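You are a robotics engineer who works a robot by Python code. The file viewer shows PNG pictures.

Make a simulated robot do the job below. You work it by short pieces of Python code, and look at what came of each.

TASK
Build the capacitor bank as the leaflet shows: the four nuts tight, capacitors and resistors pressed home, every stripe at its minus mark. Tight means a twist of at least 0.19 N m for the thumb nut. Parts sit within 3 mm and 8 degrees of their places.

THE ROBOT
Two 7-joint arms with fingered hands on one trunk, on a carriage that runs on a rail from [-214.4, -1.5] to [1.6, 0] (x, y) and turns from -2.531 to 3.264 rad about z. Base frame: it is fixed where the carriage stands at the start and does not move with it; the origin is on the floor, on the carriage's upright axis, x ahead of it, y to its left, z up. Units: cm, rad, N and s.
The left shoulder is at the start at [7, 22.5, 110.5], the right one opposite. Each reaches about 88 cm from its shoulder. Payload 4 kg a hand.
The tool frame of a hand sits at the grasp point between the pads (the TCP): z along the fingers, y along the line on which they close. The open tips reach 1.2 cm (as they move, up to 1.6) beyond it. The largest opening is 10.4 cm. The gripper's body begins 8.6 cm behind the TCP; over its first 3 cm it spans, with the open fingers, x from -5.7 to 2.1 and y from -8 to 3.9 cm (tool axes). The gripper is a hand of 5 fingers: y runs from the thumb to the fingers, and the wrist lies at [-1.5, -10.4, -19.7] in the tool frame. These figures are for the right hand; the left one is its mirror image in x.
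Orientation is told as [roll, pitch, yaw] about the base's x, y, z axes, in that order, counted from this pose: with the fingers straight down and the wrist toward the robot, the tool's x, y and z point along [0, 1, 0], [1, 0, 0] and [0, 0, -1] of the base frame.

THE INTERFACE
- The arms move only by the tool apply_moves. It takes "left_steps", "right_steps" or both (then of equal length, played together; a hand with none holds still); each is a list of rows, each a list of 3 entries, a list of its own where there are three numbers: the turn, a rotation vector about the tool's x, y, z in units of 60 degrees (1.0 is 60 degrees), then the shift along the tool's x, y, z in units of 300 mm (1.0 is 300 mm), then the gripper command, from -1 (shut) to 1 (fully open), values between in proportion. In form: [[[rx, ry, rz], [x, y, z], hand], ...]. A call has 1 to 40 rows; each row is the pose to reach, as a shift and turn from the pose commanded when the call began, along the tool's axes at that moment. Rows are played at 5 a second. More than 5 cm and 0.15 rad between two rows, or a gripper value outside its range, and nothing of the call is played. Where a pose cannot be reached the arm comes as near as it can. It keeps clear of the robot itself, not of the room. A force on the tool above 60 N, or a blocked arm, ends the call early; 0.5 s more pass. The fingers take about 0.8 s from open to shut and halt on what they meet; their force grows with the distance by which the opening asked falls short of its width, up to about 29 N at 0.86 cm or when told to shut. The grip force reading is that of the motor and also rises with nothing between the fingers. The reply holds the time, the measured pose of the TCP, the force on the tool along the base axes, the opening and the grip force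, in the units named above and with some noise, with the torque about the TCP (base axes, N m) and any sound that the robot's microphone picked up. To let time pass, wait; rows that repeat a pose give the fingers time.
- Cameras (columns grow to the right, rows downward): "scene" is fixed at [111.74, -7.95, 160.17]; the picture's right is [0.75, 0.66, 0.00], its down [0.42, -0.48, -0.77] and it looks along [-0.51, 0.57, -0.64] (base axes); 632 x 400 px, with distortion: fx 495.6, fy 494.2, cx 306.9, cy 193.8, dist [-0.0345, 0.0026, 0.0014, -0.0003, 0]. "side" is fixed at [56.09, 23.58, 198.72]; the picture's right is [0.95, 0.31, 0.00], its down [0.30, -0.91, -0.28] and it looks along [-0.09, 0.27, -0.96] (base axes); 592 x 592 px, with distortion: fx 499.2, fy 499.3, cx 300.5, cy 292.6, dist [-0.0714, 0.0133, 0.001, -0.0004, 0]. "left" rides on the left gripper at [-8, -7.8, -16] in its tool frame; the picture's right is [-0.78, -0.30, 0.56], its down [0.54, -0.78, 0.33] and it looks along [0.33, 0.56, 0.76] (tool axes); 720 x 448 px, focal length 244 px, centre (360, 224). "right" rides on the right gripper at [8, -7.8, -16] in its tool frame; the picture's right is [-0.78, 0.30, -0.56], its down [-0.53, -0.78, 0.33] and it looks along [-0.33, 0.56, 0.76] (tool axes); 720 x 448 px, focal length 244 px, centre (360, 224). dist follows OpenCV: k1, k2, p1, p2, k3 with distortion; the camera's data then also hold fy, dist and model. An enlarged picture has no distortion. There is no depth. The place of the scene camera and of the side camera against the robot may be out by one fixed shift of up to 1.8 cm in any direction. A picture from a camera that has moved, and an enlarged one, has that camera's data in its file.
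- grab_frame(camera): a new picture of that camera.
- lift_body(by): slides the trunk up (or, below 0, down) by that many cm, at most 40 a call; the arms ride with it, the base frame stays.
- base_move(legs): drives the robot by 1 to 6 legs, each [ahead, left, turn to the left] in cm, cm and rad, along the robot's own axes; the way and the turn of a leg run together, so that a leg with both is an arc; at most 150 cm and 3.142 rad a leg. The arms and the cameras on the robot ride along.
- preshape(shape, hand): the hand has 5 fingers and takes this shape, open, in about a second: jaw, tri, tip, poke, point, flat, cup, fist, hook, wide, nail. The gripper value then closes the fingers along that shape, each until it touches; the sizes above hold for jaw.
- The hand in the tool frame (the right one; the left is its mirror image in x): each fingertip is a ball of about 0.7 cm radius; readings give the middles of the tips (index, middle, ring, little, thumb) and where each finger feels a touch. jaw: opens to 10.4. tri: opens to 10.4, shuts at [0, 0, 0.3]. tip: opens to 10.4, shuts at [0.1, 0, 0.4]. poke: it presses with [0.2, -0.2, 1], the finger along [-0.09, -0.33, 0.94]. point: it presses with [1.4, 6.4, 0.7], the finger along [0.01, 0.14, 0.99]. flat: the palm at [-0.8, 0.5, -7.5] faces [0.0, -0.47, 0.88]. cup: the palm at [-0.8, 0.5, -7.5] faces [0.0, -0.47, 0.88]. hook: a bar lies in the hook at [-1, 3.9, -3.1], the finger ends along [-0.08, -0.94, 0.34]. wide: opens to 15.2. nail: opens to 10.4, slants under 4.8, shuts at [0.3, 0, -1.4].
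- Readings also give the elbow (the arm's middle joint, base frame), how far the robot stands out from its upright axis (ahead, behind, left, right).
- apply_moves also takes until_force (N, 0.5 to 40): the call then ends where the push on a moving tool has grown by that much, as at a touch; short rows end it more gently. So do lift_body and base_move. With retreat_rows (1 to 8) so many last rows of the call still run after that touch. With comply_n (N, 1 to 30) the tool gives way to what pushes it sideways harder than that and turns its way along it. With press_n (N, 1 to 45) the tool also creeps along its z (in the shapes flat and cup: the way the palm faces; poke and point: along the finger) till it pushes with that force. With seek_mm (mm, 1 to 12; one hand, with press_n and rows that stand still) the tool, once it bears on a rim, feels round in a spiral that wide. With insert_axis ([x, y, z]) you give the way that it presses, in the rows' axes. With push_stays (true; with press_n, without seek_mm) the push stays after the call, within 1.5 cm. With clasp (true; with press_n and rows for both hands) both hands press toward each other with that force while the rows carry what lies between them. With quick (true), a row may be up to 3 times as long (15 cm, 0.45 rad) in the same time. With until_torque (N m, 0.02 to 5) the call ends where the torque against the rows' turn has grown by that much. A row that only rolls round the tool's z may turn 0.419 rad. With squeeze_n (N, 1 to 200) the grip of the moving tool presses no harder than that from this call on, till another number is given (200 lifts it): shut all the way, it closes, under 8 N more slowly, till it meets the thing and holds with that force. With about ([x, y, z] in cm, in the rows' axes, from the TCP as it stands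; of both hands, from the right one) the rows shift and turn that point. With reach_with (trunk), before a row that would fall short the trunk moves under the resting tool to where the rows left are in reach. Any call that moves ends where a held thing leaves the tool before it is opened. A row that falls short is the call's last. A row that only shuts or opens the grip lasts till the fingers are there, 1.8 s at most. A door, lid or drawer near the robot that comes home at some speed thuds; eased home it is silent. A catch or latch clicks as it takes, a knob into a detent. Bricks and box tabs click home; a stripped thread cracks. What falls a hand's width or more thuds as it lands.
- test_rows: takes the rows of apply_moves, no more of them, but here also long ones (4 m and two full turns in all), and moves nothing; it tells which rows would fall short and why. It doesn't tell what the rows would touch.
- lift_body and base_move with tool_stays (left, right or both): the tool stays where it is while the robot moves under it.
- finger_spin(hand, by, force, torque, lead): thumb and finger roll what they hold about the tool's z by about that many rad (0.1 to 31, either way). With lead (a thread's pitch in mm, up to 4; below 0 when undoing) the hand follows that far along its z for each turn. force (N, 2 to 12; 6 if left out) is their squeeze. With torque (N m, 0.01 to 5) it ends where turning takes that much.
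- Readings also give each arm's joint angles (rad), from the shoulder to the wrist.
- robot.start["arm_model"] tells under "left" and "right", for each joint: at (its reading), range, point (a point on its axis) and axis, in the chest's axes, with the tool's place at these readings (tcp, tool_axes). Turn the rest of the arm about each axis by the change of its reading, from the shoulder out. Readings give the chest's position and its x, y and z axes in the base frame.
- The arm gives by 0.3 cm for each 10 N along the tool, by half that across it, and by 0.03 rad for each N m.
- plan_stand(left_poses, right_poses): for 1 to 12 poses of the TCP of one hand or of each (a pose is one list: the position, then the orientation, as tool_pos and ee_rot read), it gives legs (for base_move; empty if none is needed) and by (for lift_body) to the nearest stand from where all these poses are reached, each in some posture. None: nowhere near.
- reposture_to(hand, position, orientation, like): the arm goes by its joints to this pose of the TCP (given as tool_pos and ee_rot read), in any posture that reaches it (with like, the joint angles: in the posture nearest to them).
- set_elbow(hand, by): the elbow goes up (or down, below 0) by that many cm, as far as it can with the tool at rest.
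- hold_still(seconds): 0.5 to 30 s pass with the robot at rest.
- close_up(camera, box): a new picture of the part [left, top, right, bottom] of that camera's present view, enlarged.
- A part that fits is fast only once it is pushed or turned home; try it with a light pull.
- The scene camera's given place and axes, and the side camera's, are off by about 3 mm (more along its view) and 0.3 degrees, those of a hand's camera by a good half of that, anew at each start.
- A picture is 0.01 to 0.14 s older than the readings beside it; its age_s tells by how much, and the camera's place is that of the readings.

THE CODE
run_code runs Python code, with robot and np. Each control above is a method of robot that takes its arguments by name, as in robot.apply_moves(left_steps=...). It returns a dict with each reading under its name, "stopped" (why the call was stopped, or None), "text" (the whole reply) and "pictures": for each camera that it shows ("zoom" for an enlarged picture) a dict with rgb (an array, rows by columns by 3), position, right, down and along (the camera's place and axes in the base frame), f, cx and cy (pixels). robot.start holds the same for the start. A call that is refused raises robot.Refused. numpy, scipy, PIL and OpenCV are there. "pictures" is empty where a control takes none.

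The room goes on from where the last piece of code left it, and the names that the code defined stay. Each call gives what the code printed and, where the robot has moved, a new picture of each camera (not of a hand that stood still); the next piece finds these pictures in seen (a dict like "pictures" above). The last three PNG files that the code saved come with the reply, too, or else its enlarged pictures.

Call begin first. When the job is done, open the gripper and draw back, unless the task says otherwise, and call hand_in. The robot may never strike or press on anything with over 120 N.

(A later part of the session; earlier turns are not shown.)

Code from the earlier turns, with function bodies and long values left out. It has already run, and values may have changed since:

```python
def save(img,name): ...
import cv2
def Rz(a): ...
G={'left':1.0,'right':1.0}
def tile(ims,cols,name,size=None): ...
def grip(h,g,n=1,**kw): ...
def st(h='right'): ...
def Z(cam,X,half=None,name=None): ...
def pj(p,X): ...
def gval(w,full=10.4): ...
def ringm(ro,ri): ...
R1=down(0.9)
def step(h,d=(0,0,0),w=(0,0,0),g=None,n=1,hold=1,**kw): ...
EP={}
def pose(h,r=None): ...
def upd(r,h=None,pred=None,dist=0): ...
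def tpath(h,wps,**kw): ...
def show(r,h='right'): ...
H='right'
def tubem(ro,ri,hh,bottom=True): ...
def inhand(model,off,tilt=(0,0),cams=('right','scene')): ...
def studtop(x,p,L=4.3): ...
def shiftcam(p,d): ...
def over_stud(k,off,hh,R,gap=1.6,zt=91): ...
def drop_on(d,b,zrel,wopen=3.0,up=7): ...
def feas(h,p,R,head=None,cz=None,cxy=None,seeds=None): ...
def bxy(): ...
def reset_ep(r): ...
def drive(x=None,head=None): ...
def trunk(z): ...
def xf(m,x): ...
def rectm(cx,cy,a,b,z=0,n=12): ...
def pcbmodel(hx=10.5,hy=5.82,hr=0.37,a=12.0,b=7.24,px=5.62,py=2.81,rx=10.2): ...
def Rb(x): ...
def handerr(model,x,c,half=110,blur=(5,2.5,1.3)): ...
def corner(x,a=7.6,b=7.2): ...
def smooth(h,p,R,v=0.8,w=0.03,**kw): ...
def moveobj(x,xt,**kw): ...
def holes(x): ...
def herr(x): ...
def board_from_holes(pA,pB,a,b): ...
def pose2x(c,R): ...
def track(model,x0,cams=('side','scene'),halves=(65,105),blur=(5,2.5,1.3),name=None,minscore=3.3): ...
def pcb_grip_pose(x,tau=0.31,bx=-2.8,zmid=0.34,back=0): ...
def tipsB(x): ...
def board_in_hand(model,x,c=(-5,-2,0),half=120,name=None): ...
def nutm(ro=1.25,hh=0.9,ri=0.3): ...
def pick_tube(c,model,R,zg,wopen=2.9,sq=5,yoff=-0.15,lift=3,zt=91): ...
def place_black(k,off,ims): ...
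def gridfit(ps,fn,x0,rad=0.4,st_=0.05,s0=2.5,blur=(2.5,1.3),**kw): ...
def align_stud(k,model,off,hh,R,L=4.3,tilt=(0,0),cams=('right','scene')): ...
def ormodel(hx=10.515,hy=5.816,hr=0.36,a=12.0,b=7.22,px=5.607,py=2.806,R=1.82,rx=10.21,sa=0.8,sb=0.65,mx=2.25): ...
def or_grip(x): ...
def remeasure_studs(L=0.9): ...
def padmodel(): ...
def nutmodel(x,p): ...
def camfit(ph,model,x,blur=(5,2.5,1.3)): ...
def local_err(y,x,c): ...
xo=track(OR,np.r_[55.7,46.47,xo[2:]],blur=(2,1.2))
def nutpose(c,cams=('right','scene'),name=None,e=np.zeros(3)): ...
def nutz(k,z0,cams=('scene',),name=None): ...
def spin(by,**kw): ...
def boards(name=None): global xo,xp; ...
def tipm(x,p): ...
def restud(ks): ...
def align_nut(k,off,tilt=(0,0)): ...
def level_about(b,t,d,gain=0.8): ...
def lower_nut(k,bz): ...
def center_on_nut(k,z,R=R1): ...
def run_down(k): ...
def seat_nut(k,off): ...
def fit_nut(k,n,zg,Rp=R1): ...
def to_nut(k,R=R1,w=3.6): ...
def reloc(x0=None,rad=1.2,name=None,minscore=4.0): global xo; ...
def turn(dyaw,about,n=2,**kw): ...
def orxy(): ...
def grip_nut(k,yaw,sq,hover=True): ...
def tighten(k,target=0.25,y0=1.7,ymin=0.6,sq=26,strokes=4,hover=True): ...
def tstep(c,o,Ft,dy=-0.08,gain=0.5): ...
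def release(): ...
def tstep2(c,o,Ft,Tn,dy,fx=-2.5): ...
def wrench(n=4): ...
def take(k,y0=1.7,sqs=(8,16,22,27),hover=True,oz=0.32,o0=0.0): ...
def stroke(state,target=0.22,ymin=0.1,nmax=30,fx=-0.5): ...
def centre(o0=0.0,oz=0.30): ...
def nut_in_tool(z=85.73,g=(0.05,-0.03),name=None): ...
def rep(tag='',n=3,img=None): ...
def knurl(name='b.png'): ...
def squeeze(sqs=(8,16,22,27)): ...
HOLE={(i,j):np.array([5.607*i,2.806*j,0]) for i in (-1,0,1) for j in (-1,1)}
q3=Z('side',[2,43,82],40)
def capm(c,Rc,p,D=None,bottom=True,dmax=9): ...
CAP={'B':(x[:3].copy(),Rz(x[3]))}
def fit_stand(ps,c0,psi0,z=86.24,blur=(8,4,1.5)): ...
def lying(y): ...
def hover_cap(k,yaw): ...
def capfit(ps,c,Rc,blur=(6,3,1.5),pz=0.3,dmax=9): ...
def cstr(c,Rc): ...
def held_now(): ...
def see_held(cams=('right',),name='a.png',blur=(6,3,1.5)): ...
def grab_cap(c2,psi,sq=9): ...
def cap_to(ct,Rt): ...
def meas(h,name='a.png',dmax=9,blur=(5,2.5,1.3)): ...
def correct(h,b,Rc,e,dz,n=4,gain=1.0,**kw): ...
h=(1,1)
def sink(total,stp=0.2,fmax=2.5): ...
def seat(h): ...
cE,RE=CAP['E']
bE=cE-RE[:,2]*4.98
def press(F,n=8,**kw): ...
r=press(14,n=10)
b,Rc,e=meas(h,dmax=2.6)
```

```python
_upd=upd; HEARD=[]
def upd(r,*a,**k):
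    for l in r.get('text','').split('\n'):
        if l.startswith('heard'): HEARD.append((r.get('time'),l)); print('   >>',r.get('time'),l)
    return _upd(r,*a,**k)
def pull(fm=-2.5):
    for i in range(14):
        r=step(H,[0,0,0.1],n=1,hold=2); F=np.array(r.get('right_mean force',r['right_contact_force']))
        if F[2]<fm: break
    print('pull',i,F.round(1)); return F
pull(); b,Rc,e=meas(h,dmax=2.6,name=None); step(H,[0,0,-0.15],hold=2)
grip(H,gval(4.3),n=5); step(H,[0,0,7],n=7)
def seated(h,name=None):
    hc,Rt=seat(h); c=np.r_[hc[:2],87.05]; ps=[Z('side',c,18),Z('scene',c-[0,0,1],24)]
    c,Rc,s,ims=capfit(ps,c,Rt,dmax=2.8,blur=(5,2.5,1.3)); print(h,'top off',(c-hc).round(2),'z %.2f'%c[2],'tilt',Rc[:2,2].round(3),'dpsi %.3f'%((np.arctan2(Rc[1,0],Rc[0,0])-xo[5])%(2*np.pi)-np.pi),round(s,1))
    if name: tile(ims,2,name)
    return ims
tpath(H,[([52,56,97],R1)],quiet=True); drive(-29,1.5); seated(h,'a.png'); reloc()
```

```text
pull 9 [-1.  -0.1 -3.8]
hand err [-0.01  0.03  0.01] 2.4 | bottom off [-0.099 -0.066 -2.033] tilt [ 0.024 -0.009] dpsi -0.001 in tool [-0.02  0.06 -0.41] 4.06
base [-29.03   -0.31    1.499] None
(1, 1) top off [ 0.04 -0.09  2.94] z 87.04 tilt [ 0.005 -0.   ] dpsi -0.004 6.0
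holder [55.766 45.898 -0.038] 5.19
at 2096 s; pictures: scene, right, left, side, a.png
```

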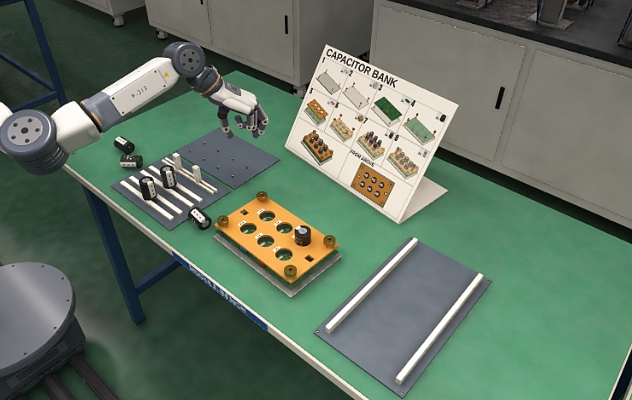

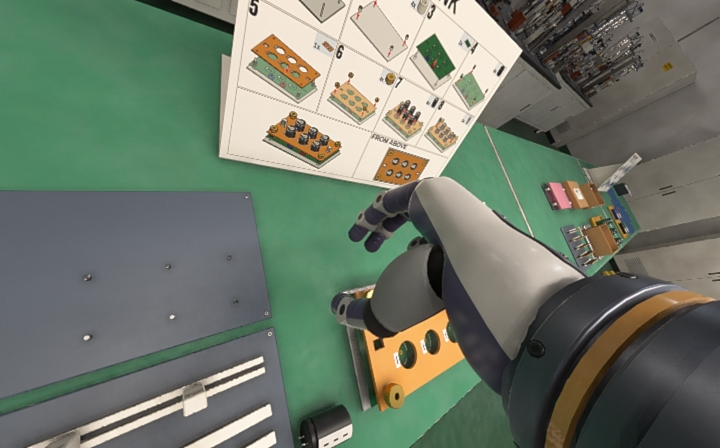

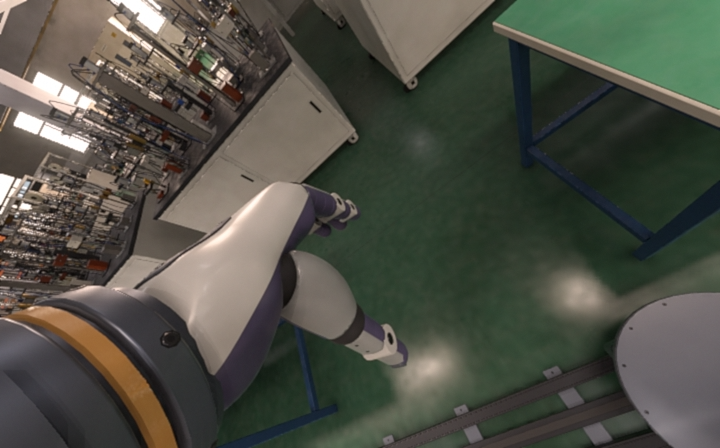

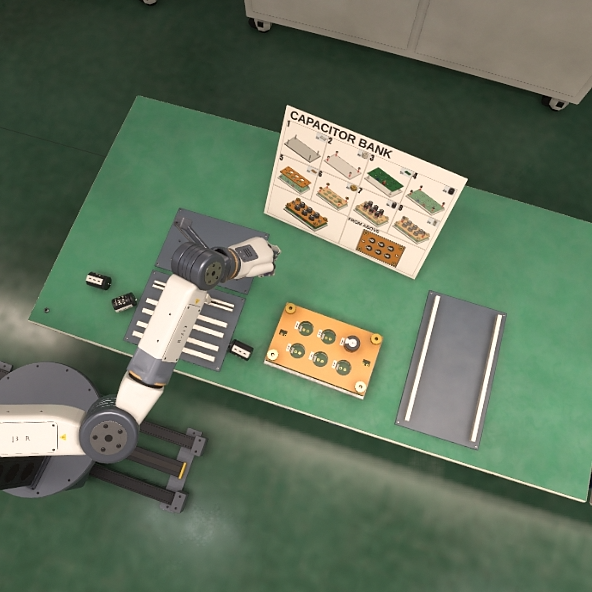

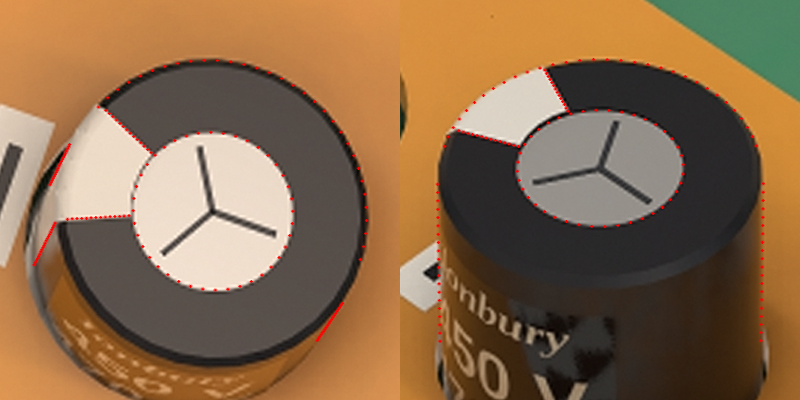

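```python
def seat(h): return xo[:3]+Rb(xo)@(HOLE[h]+[0.05,-0.05,0]),Rz(xo[5]+np.pi)
def set_down(k,xy,psi,ztop=86.24,op=4.5):
    "stand the held cap at xy with stripe direction psi"
    r=tpath(H,[cap_to(np.r_[xy,ztop+1.0],Rz(psi))],quiet=True,astep=0.08,step=1.0); assert not r['stopped']
    c,Rc,s=see_held(name=None); r=tpath(H,[cap_to(np.r_[xy,ztop+0.45],Rz(psi))],quiet=True,step=0.4)
    F=sink(1.0,stp=0.15,fmax=0.4); c,Rc,s=see_held(name='a.png')
    assert F[2]>0.3
    grip(H,gval(op),n=6); step(H,[0,0,2.6],n=5)
    ph=Z('right',c-[0,0,1.5],70); c2,ps_,s,im=fit_stand([ph],c,np.arctan2(Rc[1,0],Rc[0,0])); CAP[k]=(c2,Rz(ps_)); print(k,'stands at',c2.round(2),round(ps_,3),round(s,1)); return im
c2,psi,s,im=hover_cap('C',2.45); assert s>4 and np.linalg.norm(c2-CAP['C'][0])<0.5
grab_cap(c2,psi); step(H,[0,0,1.0],n=4); c,Rc,s=see_held(); st()
p,R=pose(H); r=tpath(H,[(c+Rz(-1.3)@(p-c),Rz(-1.3)@R)],quiet=True,astep=0.08); st()
im=set_down('C',CAP['C'][0][:2],psi-2.6); st()
```

```text
C seen [-0.01 -0.1   0.  ] psi -0.297 5.4
  off [0.02 0.06 0.  ] 4.9
t=2105.7 right p=[21.22 42.83 85.73] rpy=[0.001 0.    2.453] F=[-0.08, 0.01, 0.24] T=[0.04, -0.01, 0.02] w=2.91 gf=6.8
   right_touch: [[0.58, 1.66, 0.44], [-0.75, 1.66, 0.42], -, -, [0.01, -1.77, 0.33]]
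held top [21.35 43.06 87.21] tilt [ 0.022 -0.017] psi -0.251 in tool [-0.06  0.02 -0.37] 4.2
   q [0.234, 1.401, -0.405, 1.545, 1.988, -1.049, -1.117] elbow [27.23, 6.18, 112.38] chest [-29.21, -0.24, 118.1]
   q [0.086, 1.595, -0.478, 2.011, 0.794, -0.831, 1.147] elbow [27.73, 4.59, 118.16] chest [-29.21, -0.24, 118.1]
held top [21.42 42.78 87.06] tilt [ 0.03  -0.005] psi -2.956 in tool [-0.14  0.11 -0.3 ] 4.56
   z 86.38 F [-0.   0.4 -0.4] 
   z 86.07 F [-0.5  0.6 -0.3] 
   z 86.00 F [ 0.1 -0.1 -0.5] 
   z 85.98 F [0.3 0.5 0.9] 
held top [21.39 43.04 86.32] tilt [ 0.    -0.011] psi -2.902 in tool [-0.14  0.08 -0.34] 4.67
C stands at [21.14 43.1  86.24] -2.895 5.4
   q [0.623, 1.093, -0.691, 1.862, 0.623, -2.016, 2.042] elbow [24.41, 14.08, 105.69] chest [-29.19, -0.21, 118.3]
at 2123 s; pictures: scene, right, side, a.png
```

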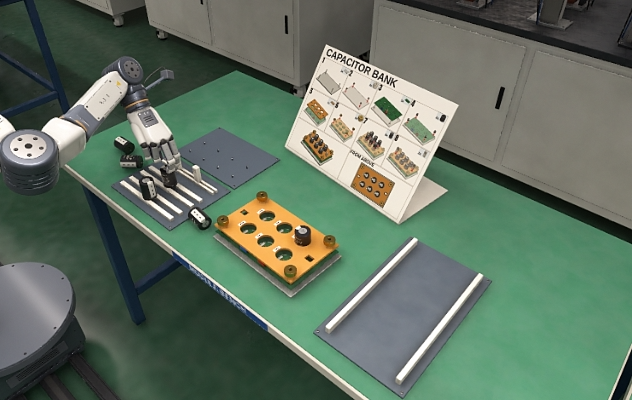

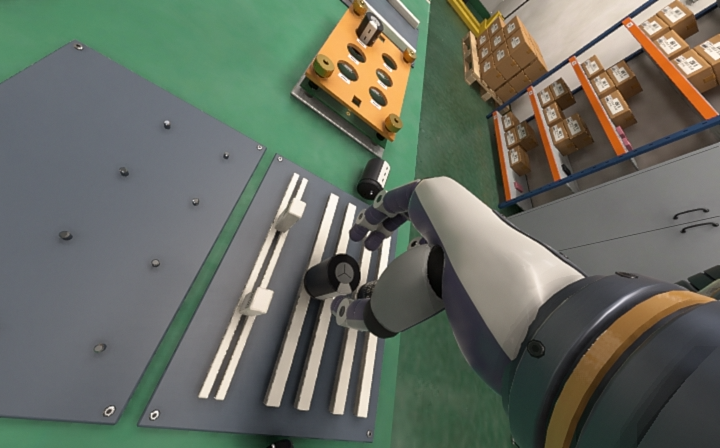

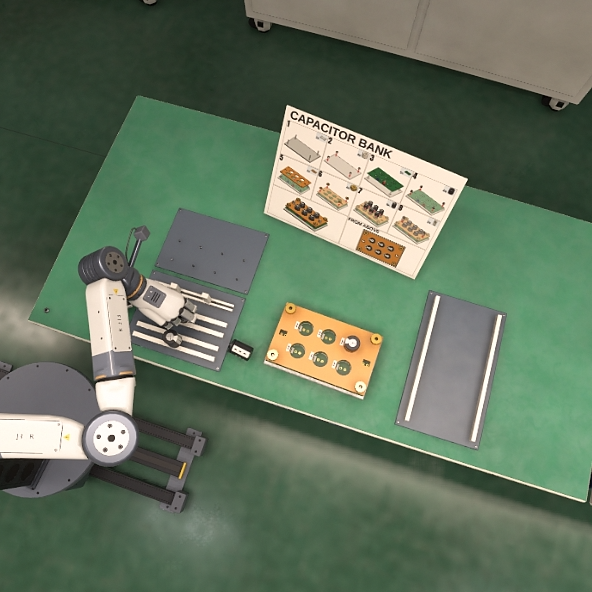

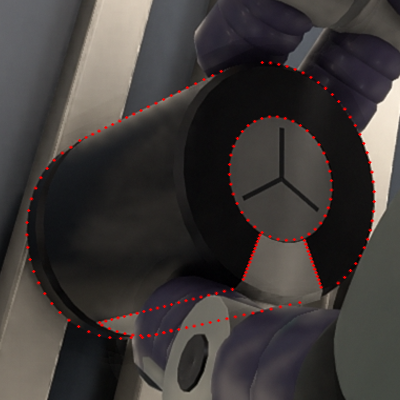

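```python
def fetch(k,yaw,h,bx=-13):
    c2,psi,s,im=hover_cap(k,yaw); assert s>4 and np.linalg.norm(c2-CAP[k][0])<0.6
    grab_cap(c2,psi); step(H,[0,0,1.5],n=5); step(H,[0,0,7],n=7); F,T=wrench(3); print('load',F.round(2)); c,Rc,s=see_held(name=None); assert s>3.3 and F[2]<-0.35
    hc,Rt=seat(h)
    tpath(H,[cap_to(np.array([30,50,95]),Rt)],quiet=True,step=1.5,astep=0.07); reloc(minscore=3); drive(bx,1.5)
    hc,Rt=seat(h)
    r=tpath(H,[cap_to(np.r_[hc[:2],95],Rt),cap_to(np.r_[hc[:2],84.1+4.98+4.3],Rt)],quiet=True,step=1.5); see_held(name=None)
    r=tpath(H,[cap_to(np.r_[hc[:2],84.1+4.98+1.3],Rt)],quiet=True,step=0.6,until_force=2); assert not r['stopped']
    b,Rc,e=meas(h,name=None); correct(h,b,Rc,e,0.35); return meas(h)
h=(0,1); b,Rc,e=fetch('C',1.15,h)
```

```text
C seen [0.01 0.08 0.  ] psi -2.906 5.61
  off [ 0.03 -0.02 -0.  ] 5.5
t=2132.7 right p=[21.34 43.2  85.71] rpy=[-0.003 -0.003  1.149] F=[-0.01, 0.13, -0.16] T=[0.01, 0.02, 0.04] w=2.65 gf=8.7
   right_touch: [[0.75, 1.56, 0.38], [-0.73, 1.52, 0.39], -, -, [0.02, -1.75, 0.38]]
load [-0.12 -0.01 -0.9 ]
held top [21.33 43.23 94.58] tilt [0.022 0.005] psi -2.922 in tool [-0.04  0.06 -0.46] 5.2
holder [55.766 45.898 -0.038] 5.31
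base [-12.65   -0.09    1.499] None
held top [55.87 48.69 93.39] tilt [ 0.004 -0.003] psi 3.102 in tool [-0.03  0.06 -0.47] 5.44
hand err [-0.02  0.01  0.02] 3.5 | bottom off [-0.037  0.054  1.368] tilt [-0.002 -0.004] dpsi -0.002 in tool [-0.    0.02 -0.52] 4.07
hand err [-0.08 -0.08  0.09] 3.1 | bottom off [-0.052  0.065  0.382] tilt [-0.001  0.001] dpsi -0.003 in tool [ 0.01  0.01 -0.54] 3.95
at 2147 s; pictures: scene, right, left, side, a.png
```

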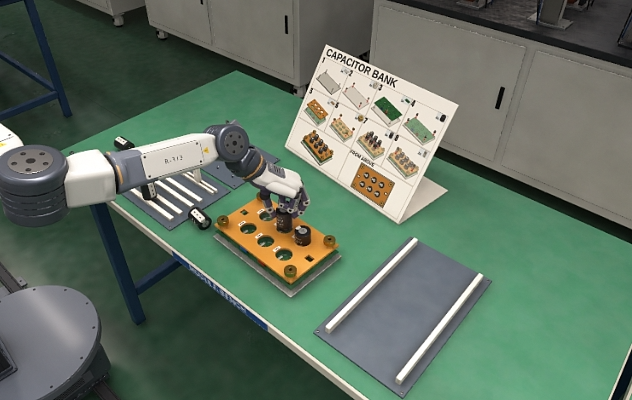

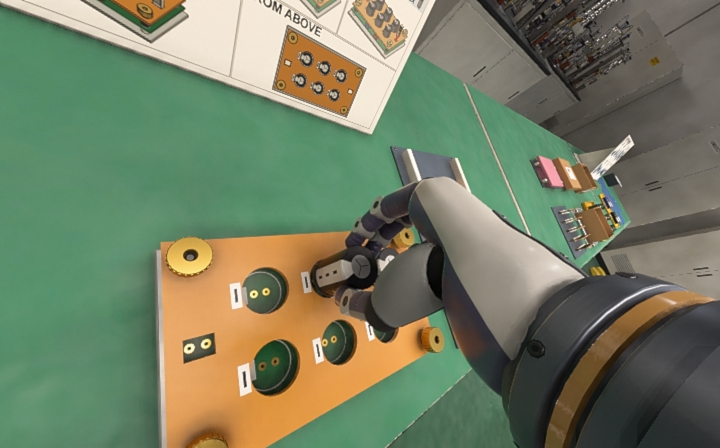

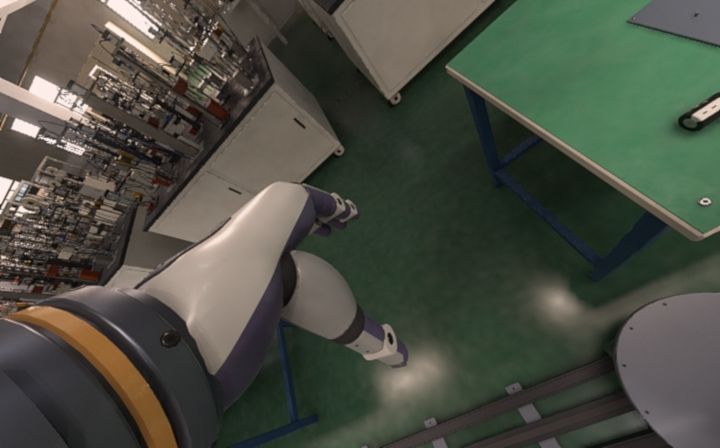

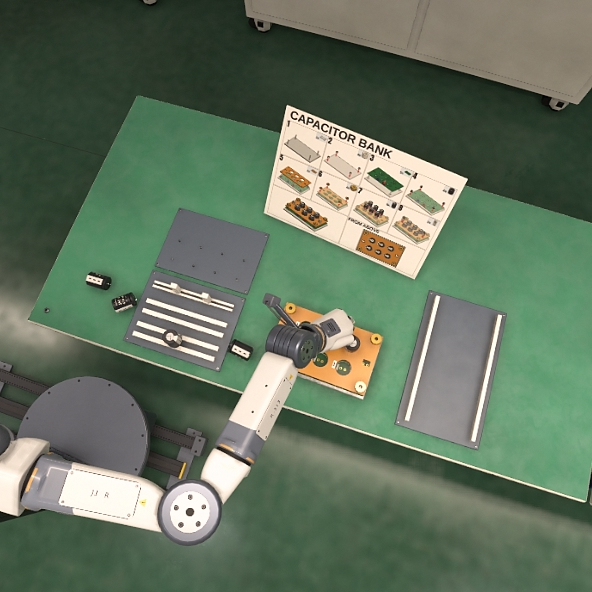

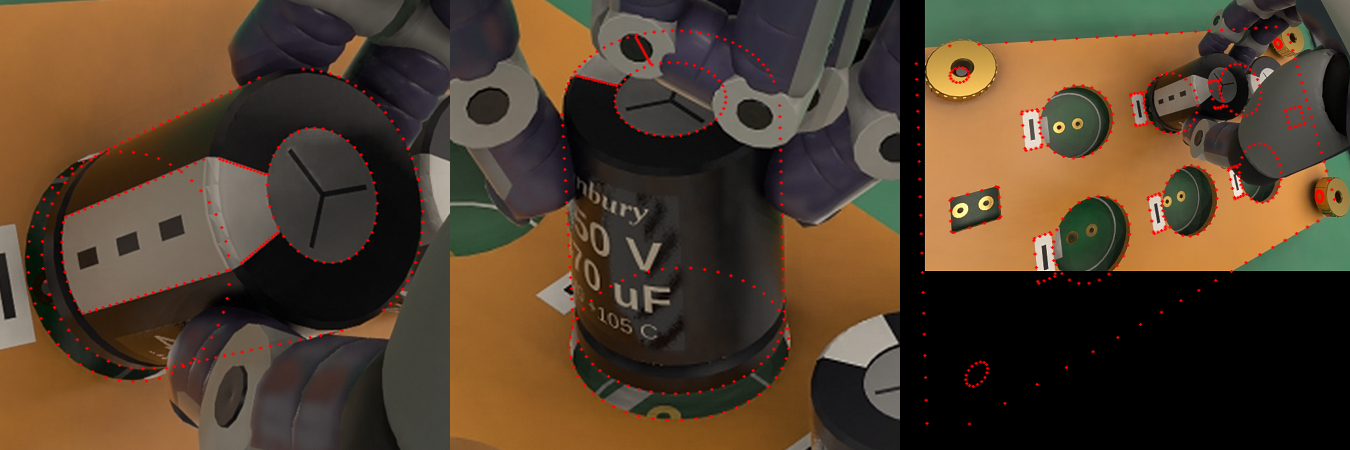

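```python
def insert(h,b,Rc,e):
    hc,Rt=seat(h); hole=hc[:2]+[-0.035,0.035]
    for i in range(3):
        if np.linalg.norm(b[:2]-hole)<0.06: break
        correct(h,b+np.r_[hc[:2]-hole,0],Rc,e,0.2,n=2,gain=0.7); b,Rc,e=meas(h,name=None)
    F=sink(b[2]-84.1+0.95,stp=0.2,fmax=1.5); b,Rc,e=meas(h,dmax=3.4)
    if b[2]>83.5: raise RuntimeError('on the rim')
    if np.linalg.norm(b[:2]-hc[:2])>0.11 or np.linalg.norm(Rc[:2,2])>0.02: correct(h,b,Rc,e,b[2]-84.1,n=2,gain=0.7); b,Rc,e=meas(h,dmax=3.4,name=None)
    F=sink(1.2,stp=0.15,fmax=1.5); b,Rc,e=meas(h,dmax=2.9)
    dpsi=(np.arctan2(Rc[1,0],Rc[0,0])-xo[5])%(2*np.pi)-np.pi
    if not(b[2]<82.75 and np.linalg.norm(b[:2]-hc[:2])<0.17 and abs(dpsi)<0.04): raise RuntimeError('check')
    return home(h)
def home(h):
    grip(H,-1,n=3,squeeze_n=20); n0=len(HEARD); press(14,n=12); b,Rc,e=meas(h,dmax=2.6)
    if len(HEARD)==n0 or b[2]>82.17: raise RuntimeError('no snap')
    F=pull(); b,Rc,e=meas(h,dmax=2.6,name=None); step(H,[0,0,-0.15],hold=2)
    grip(H,gval(4.2),n=5); step(H,[0,0,7],n=7); print('done',h)
insert(h,b,Rc,e)
tpath(H,[([52,56,97],R1)],quiet=True); drive(-29,1.5); seated(h,'a.png'); reloc(minscore=3)
```

```text
z 88.82 F [-0.4  0.  -0.7] 
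   z 88.56 F [-0.1 -0.1 -0.7] 
   z 88.26 F [ 0.7  0.  -0.4] 
   z 88.25 F [ 0.8  0.5 -1.1] 
   z 88.03 F [ 1.1  0.3 -0.4] 
   z 87.79 F [2.5 1.5 0.3] 
   z 87.77 F [2.2 1.6 0.2] 
hand err [-0.05  0.03 -0.14] 2.9 | bottom off [-0.269  0.005 -0.999] tilt [0.048 0.013] dpsi 0.002 in tool [-0.03  0.08 -0.46] 3.8
hand err [-0.1   0.02  0.12] 2.9 | bottom off [-0.17  -0.032 -1.101] tilt [ 0.01  -0.001] dpsi -0.003 in tool [-0.06  0.05 -0.47] 3.83
   z 87.38 F [-0.1  0.3 -0.6] 
   z 87.37 F [1.1 0.2 0.5] 
   z 87.35 F [0.2 0.3 1.6] 
hand err [-0.08  0.05 -0.11] 2.9 | bottom off [-0.233  0.044 -1.376] tilt [ 0.009 -0.012] dpsi -0.000 in tool [-0.01  0.01 -0.47] 3.91
Traceback (most recent call last):
  File "code150", line 18, in <module>
    insert(h,b,Rc,e)
    ~~~~~~^^^^^^^^^^
  File "code150", line 11, in insert
    if not(b[2]<82.75 and np.linalg.norm(b[:2]-hc[:2])<0.17 and abs(dpsi)<0.04): raise RuntimeError('check')
                                                                                 ^^^^^^^^^^^^^^^^^^^^^^^^^^^
RuntimeError: check
at 2160 s; pictures: scene, right, side, a.png
```

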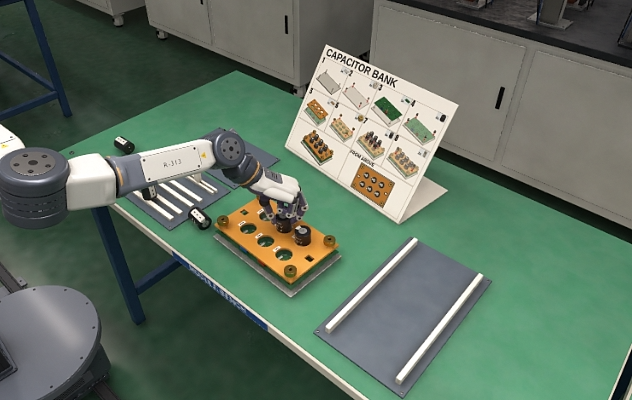

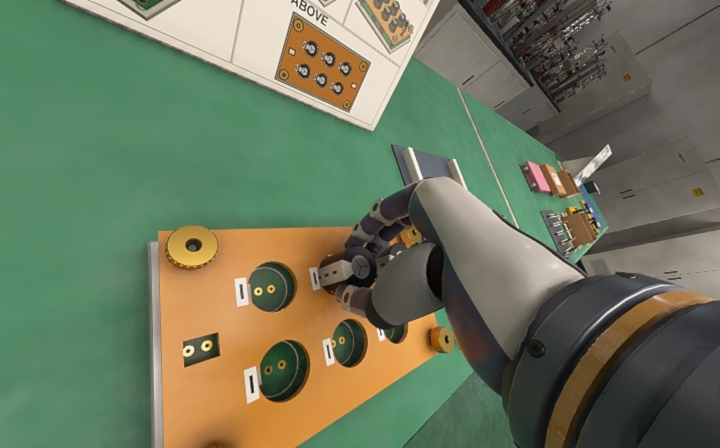

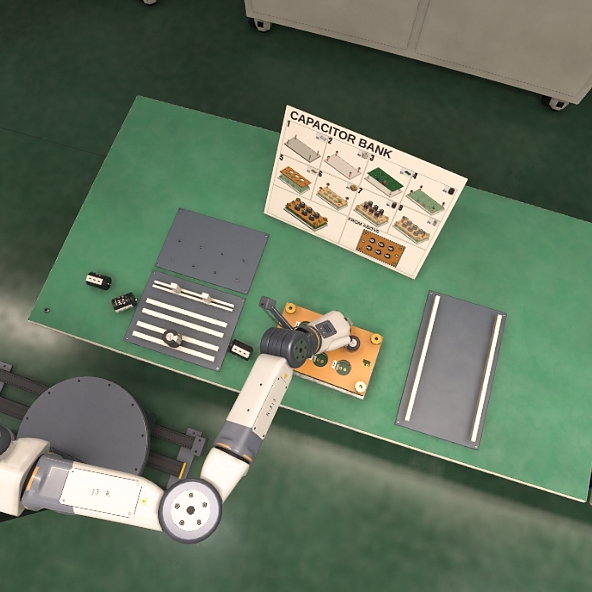

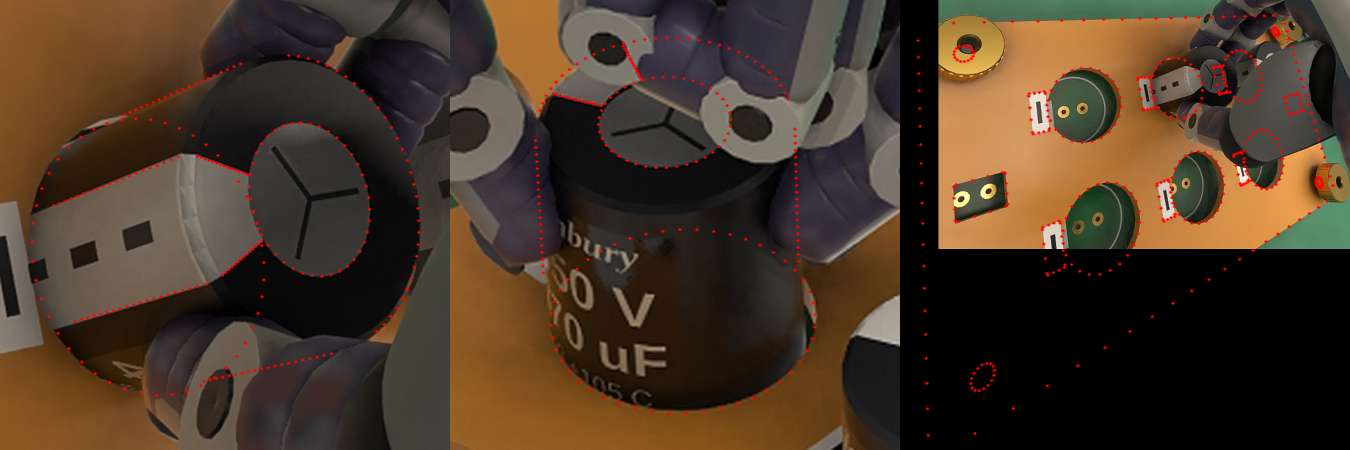

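```python
h=(0,1); hc,Rt=seat(h)
step(H,[0.08,0,0.5],n=3,hold=2); b,Rc,e=meas(h,dmax=3.2,name=None)
for i in range(3):
    if np.linalg.norm(b[:2]-hc[:2])<0.08: break
    correct(h,b,Rc,e,max(b[2]-84.1,-1.2),n=2,gain=0.8); b,Rc,e=meas(h,dmax=3.2,name=None); print('   F',wrench(2)[0].round(1))
F=sink(1.2,stp=0.15,fmax=1.5); b,Rc,e=meas(h,dmax=2.9)
```

```text
hand err [-0.04  0.02  0.21] 2.9 | bottom off [-0.213 -0.03  -1.017] tilt [0.013 0.   ] dpsi 0.019 in tool [ 0.    0.02 -0.49] 3.88
hand err [-0.04 -0.02  0.14] 2.9 | bottom off [-0.068  0.04  -0.985] tilt [ 0.011 -0.001] dpsi -0.020 in tool [ 0.01  0.04 -0.5 ] 3.72
   F [-0.2 -0.2 -0.6]
   z 87.43 F [-0.5  0.3 -0.2] 
   z 87.42 F [-0.6  0.5 -0.9] 
   z 87.40 F [0.1 0.2 1. ] 
   z 87.06 F [0.6 0.  2.1] 
hand err [0.02 0.07 0.06] 2.9 | bottom off [-0.104  0.028 -1.467] tilt [ 0.024 -0.016] dpsi -0.003 in tool [-0.04  0.03 -0.49] 3.69
at 2169 s; pictures: scene, side, a.png
```

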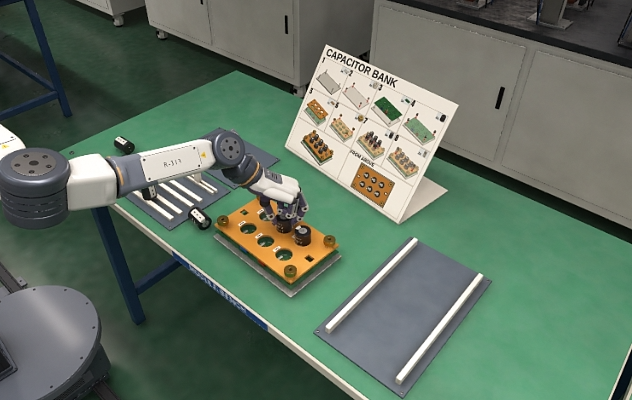

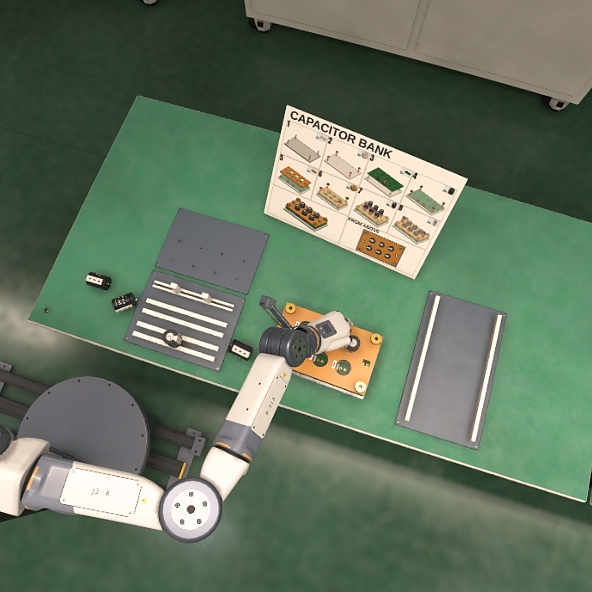

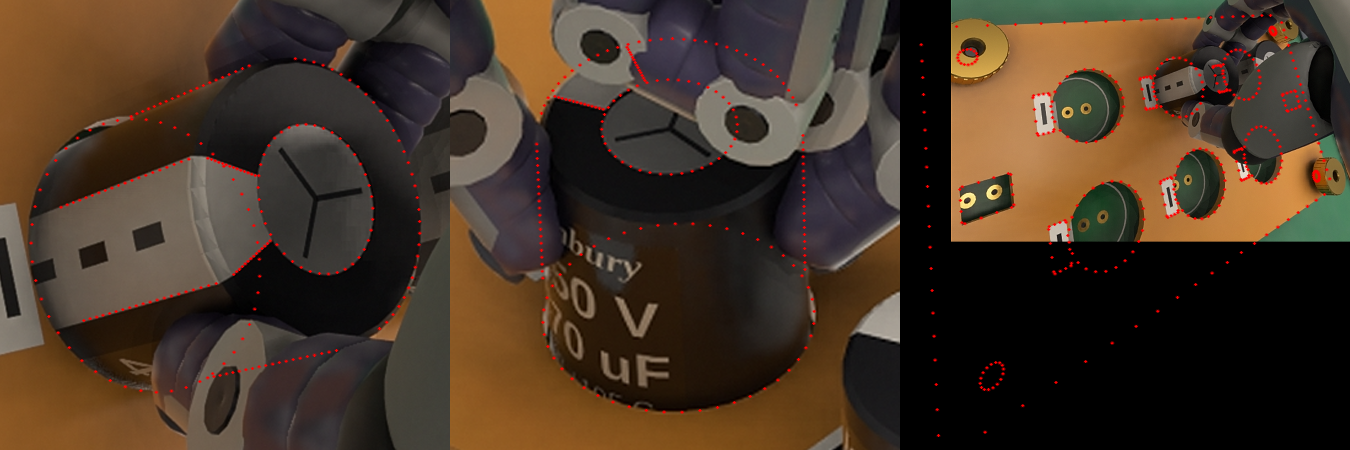

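```python
home(h)
tpath(H,[([52,56,97],R1)],quiet=True); drive(-29,1.5); seated(h,'a.png'); reloc(minscore=3)
```

```text
t=2172.2 right p=[56.   48.52 86.75] rpy=[-0.071 -0.066  0.875] F=[-0.87, -0.76, 10.49] T=[-0.11, 0.05, 0.04] w=2.04 gf=20.3
   right_touch: [[0.68, 1.54, 0.31], [-0.59, 1.46, 1.0], -, -, [-0.13, -1.76, 0.29]]
hand err [-0.02  0.14  0.01] 2.9 | bottom off [-0.144  0.017 -1.724] tilt [ 0.063 -0.001] dpsi -0.002 in tool [-0.1   0.11 -0.57] 3.62
Traceback (most recent call last):
  File "code152", line 1, in <module>
    home(h)
    ~~~~^^^
  File "code150", line 15, in home
    if len(HEARD)==n0 or b[2]>82.17: raise RuntimeError('no snap')
                                     ^^^^^^^^^^^^^^^^^^^^^^^^^^^^^
RuntimeError: no snap
at 2173 s; pictures: scene, right, side, a.png
```

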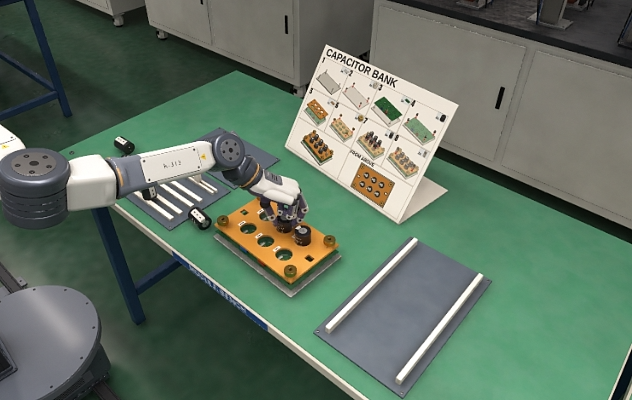

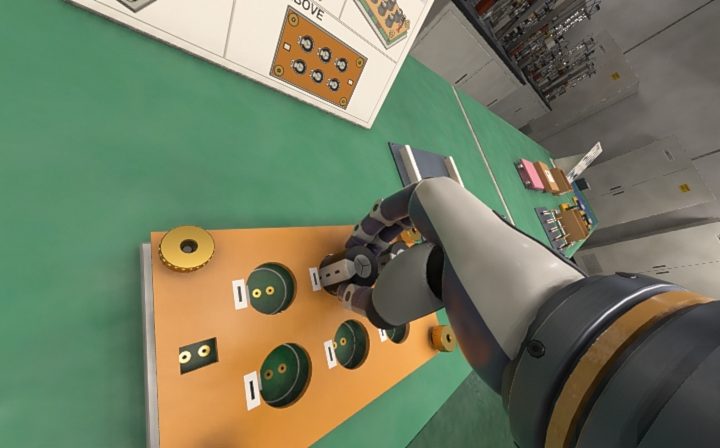

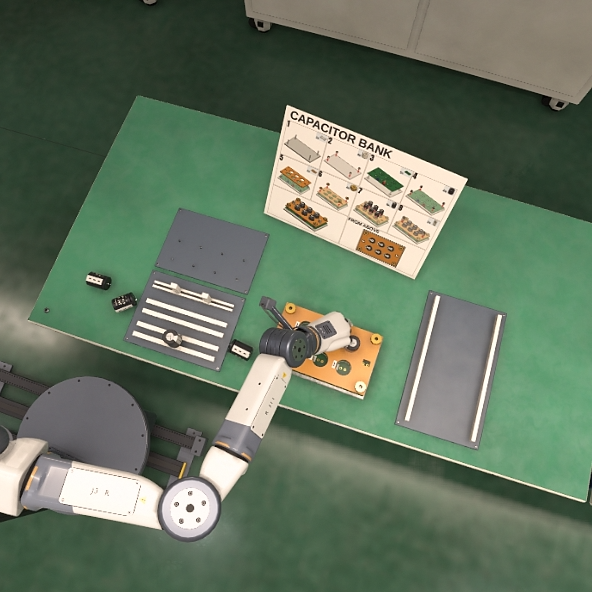

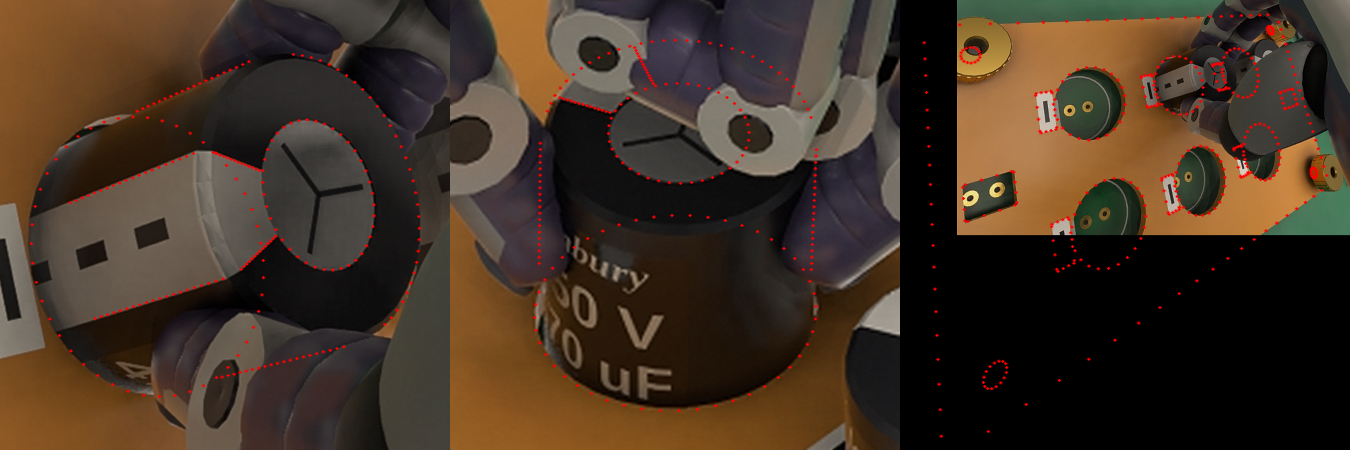

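```python
for i in range(10):
    r=step(H,[0,0,0.1],n=1,hold=2); F=np.array(r.get('right_mean force',r['right_contact_force']))
    if F[2]<1.5: break
print(i,F); b,Rc,e=meas(h,dmax=2.7,name=None)
step(H,np.r_[-Rc[:2,2]*3.5,0],n=3,hold=2); print(wrench(2)[0].round(1)); b,Rc,e=meas(h,dmax=2.7)
```

```text
9 [-1.29 -0.68 -0.15]
hand err [0.03 0.09 0.05] 2.9 | bottom off [-0.149  0.017 -1.751] tilt [ 0.062 -0.008] dpsi 0.006 in tool [ 0.03  0.05 -0.53] 3.65
[ 2.8 -0.5  0. ]
hand err [-0.1   0.09  0.02] 2.9 | bottom off [-0.188  0.015 -1.749] tilt [ 0.049 -0.003] dpsi 0.009 in tool [ 0.04  0.06 -0.53] 3.71
at 2183 s; pictures: scene, side, a.png
```

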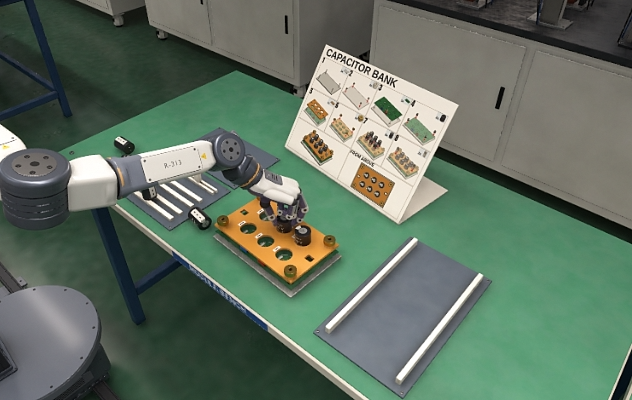

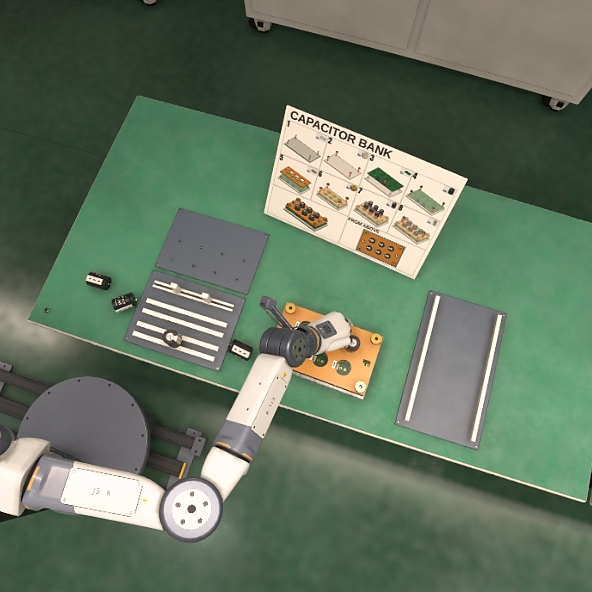

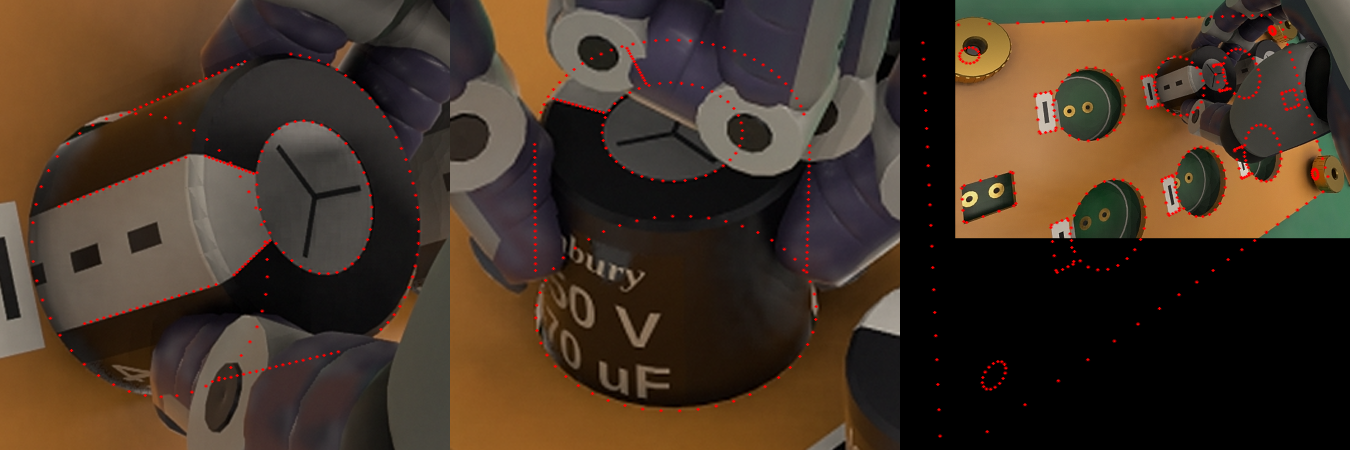

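```python
grip(H,-1,n=3,squeeze_n=23); r=press(16,n=18); b,Rc,e=meas(h,dmax=2.6); print(HEARD)
```

```text
>> 2187.5 heard: snap
t=2187.5 right p=[56.01 48.64 86.44] rpy=[-0.068 -0.069  0.873] F=[0.92, -2.29, 13.23] T=[-0.03, -0.04, -0.04] w=1.92 gf=22.5
   heard: snap | right_touch: [[0.78, 1.39, 0.35], [-0.49, 1.39, 1.0], -, -, [-0.03, -1.97, 0.35]]
hand err [-0.05  0.05 -0.  ] 3.1 | bottom off [-0.187  0.047 -2.053] tilt [0.032 0.   ] dpsi 0.014 in tool [ 0.04  0.01 -0.59] 3.66
[(2187.5, 'heard: snap')]
at 2188 s; pictures: scene, right, side, a.png
```

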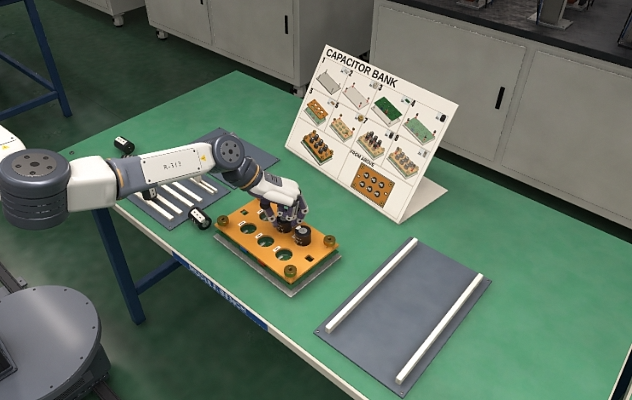

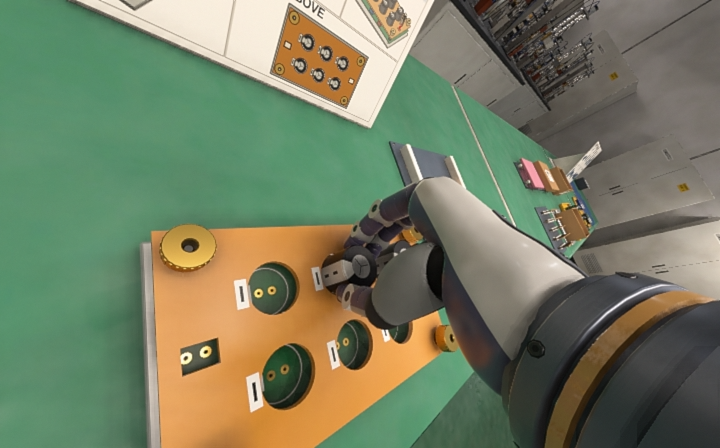

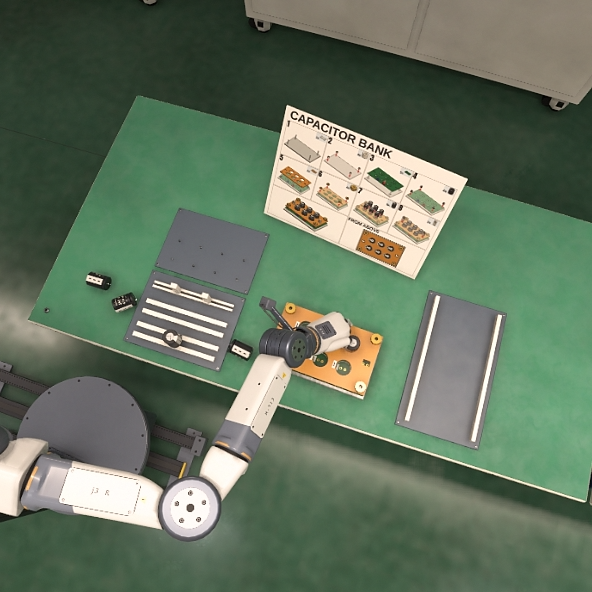

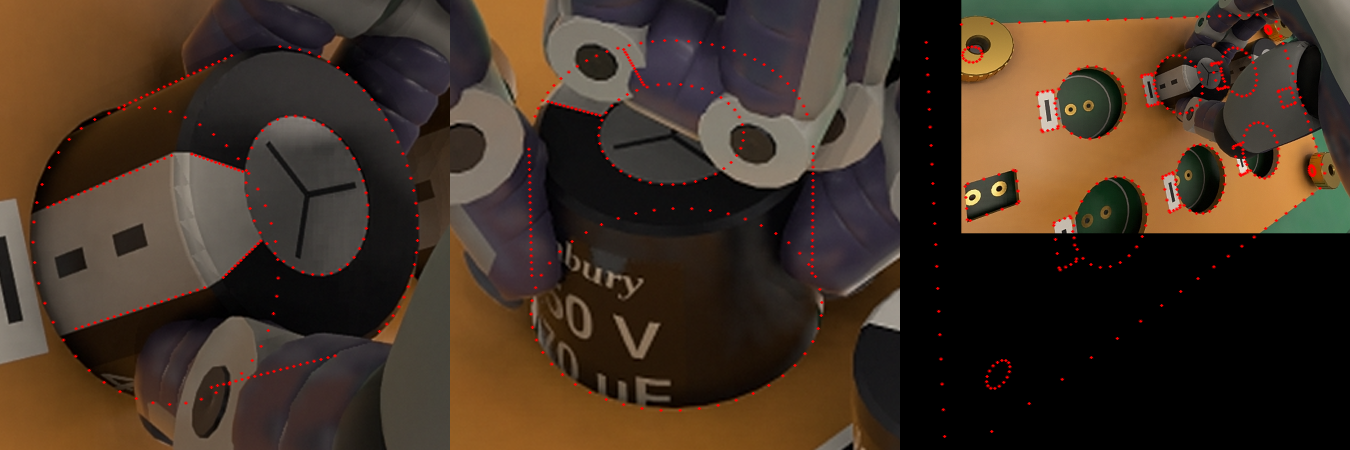

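```python
def finish(h):
    F=pull(); b,Rc,e=meas(h,dmax=2.6,name=None); step(H,[0,0,-0.15],hold=2)
    grip(H,gval(4.2),n=5); step(H,[0,0,7],n=7)
    tpath(H,[([52,56,97],R1)],quiet=True); drive(-29,1.5); reloc(minscore=3); seated(h,'b.png')
finish(h)
c2,psi,s,im=hover_cap('A',0.1); assert s>4 and np.linalg.norm(c2-CAP['A'][0])<0.5
grab_cap(c2,psi); step(H,[0,0,1.0],n=4); c,Rc,s=see_held(); st()
p,R=pose(H); r=tpath(H,[(c+Rz(1.25)@(p-c),Rz(1.25)@R)],quiet=True,astep=0.08); st()
im=set_down('A',CAP['A'][0][:2],psi+2.5); st()
```

```text
pull 13 [-2.2 -1.5 -2.9]
hand err [-0.02  0.06  0.07] 2.9 | bottom off [-0.156  0.028 -2.04 ] tilt [0.034 0.004] dpsi 0.002 in tool [ 0.04  0.01 -0.53] 3.74
base [-28.99   -0.26    1.499] None
holder [55.763 45.897 -0.038] 4.98
(0, 1) top off [0.04 0.03 2.93] z 87.03 tilt [-0.006  0.011] dpsi -0.018 5.8
A seen [ 0.02 -0.09  0.  ] psi 0.039 5.02
  off [-0.01 -0.11 -0.01] 5.1
  off [ 0.06 -0.04 -0.02] 5.1
t=2216.7 right p=[21.55 36.78 85.61] rpy=[0.004 0.004 0.101] F=[-0.07, 0.11, 0.14] T=[-0.02, 0.01, 0.02] w=2.84 gf=9.0
   right_touch: [[0.75, 1.73, 0.38], [-0.79, 1.6, 0.32], -, -, [0.02, -1.65, 0.33]]
held top [21.7 36.9 87.2] tilt [ 0.012 -0.005] psi 0.014 in tool [ 0.07  0.13 -0.53] 4.97
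   q [0.524, 1.408, -0.845, 2.115, 0.726, -1.7, 2.094] elbow [27.54, 7.37, 113.31] chest [-28.98, -0.2, 118.55]
   q [0.372, 1.833, -0.983, 2.11, 0.738, -0.473, 1.131] elbow [26.95, 1.36, 125.6] chest [-28.98, -0.2, 118.5]
held top [21.37 37.01 87.16] tilt [0.    0.008] psi 2.519 in tool [ 0.01  0.12 -0.5 ] 5.15
   z 86.27 F [-0.1  0.1 -0.8] 
   z 86.25 F [-0.1 -0.  -0.6] 
   z 85.82 F [-0.1  0.1 -0.9] 
   z 85.64 F [-0.2 -0.2  0.2] 
   z 85.65 F [-0.4 -0.6  2.3] 
held top [21.31 36.84 86.18] tilt [-0.     0.002] psi 2.537 in tool [ 0.01  0.11 -0.53] 5.34
A stands at [21.46 36.97 86.24] 2.543 5.6
   q [-0.709, 2.335, -0.492, 1.651, 0.555, 0.86, 0.668] elbow [20.41, 19.49, 134.58] chest [-28.89, -0.19, 118.56]
at 2235 s; pictures: scene, right, left, side, b.png, a.png
```

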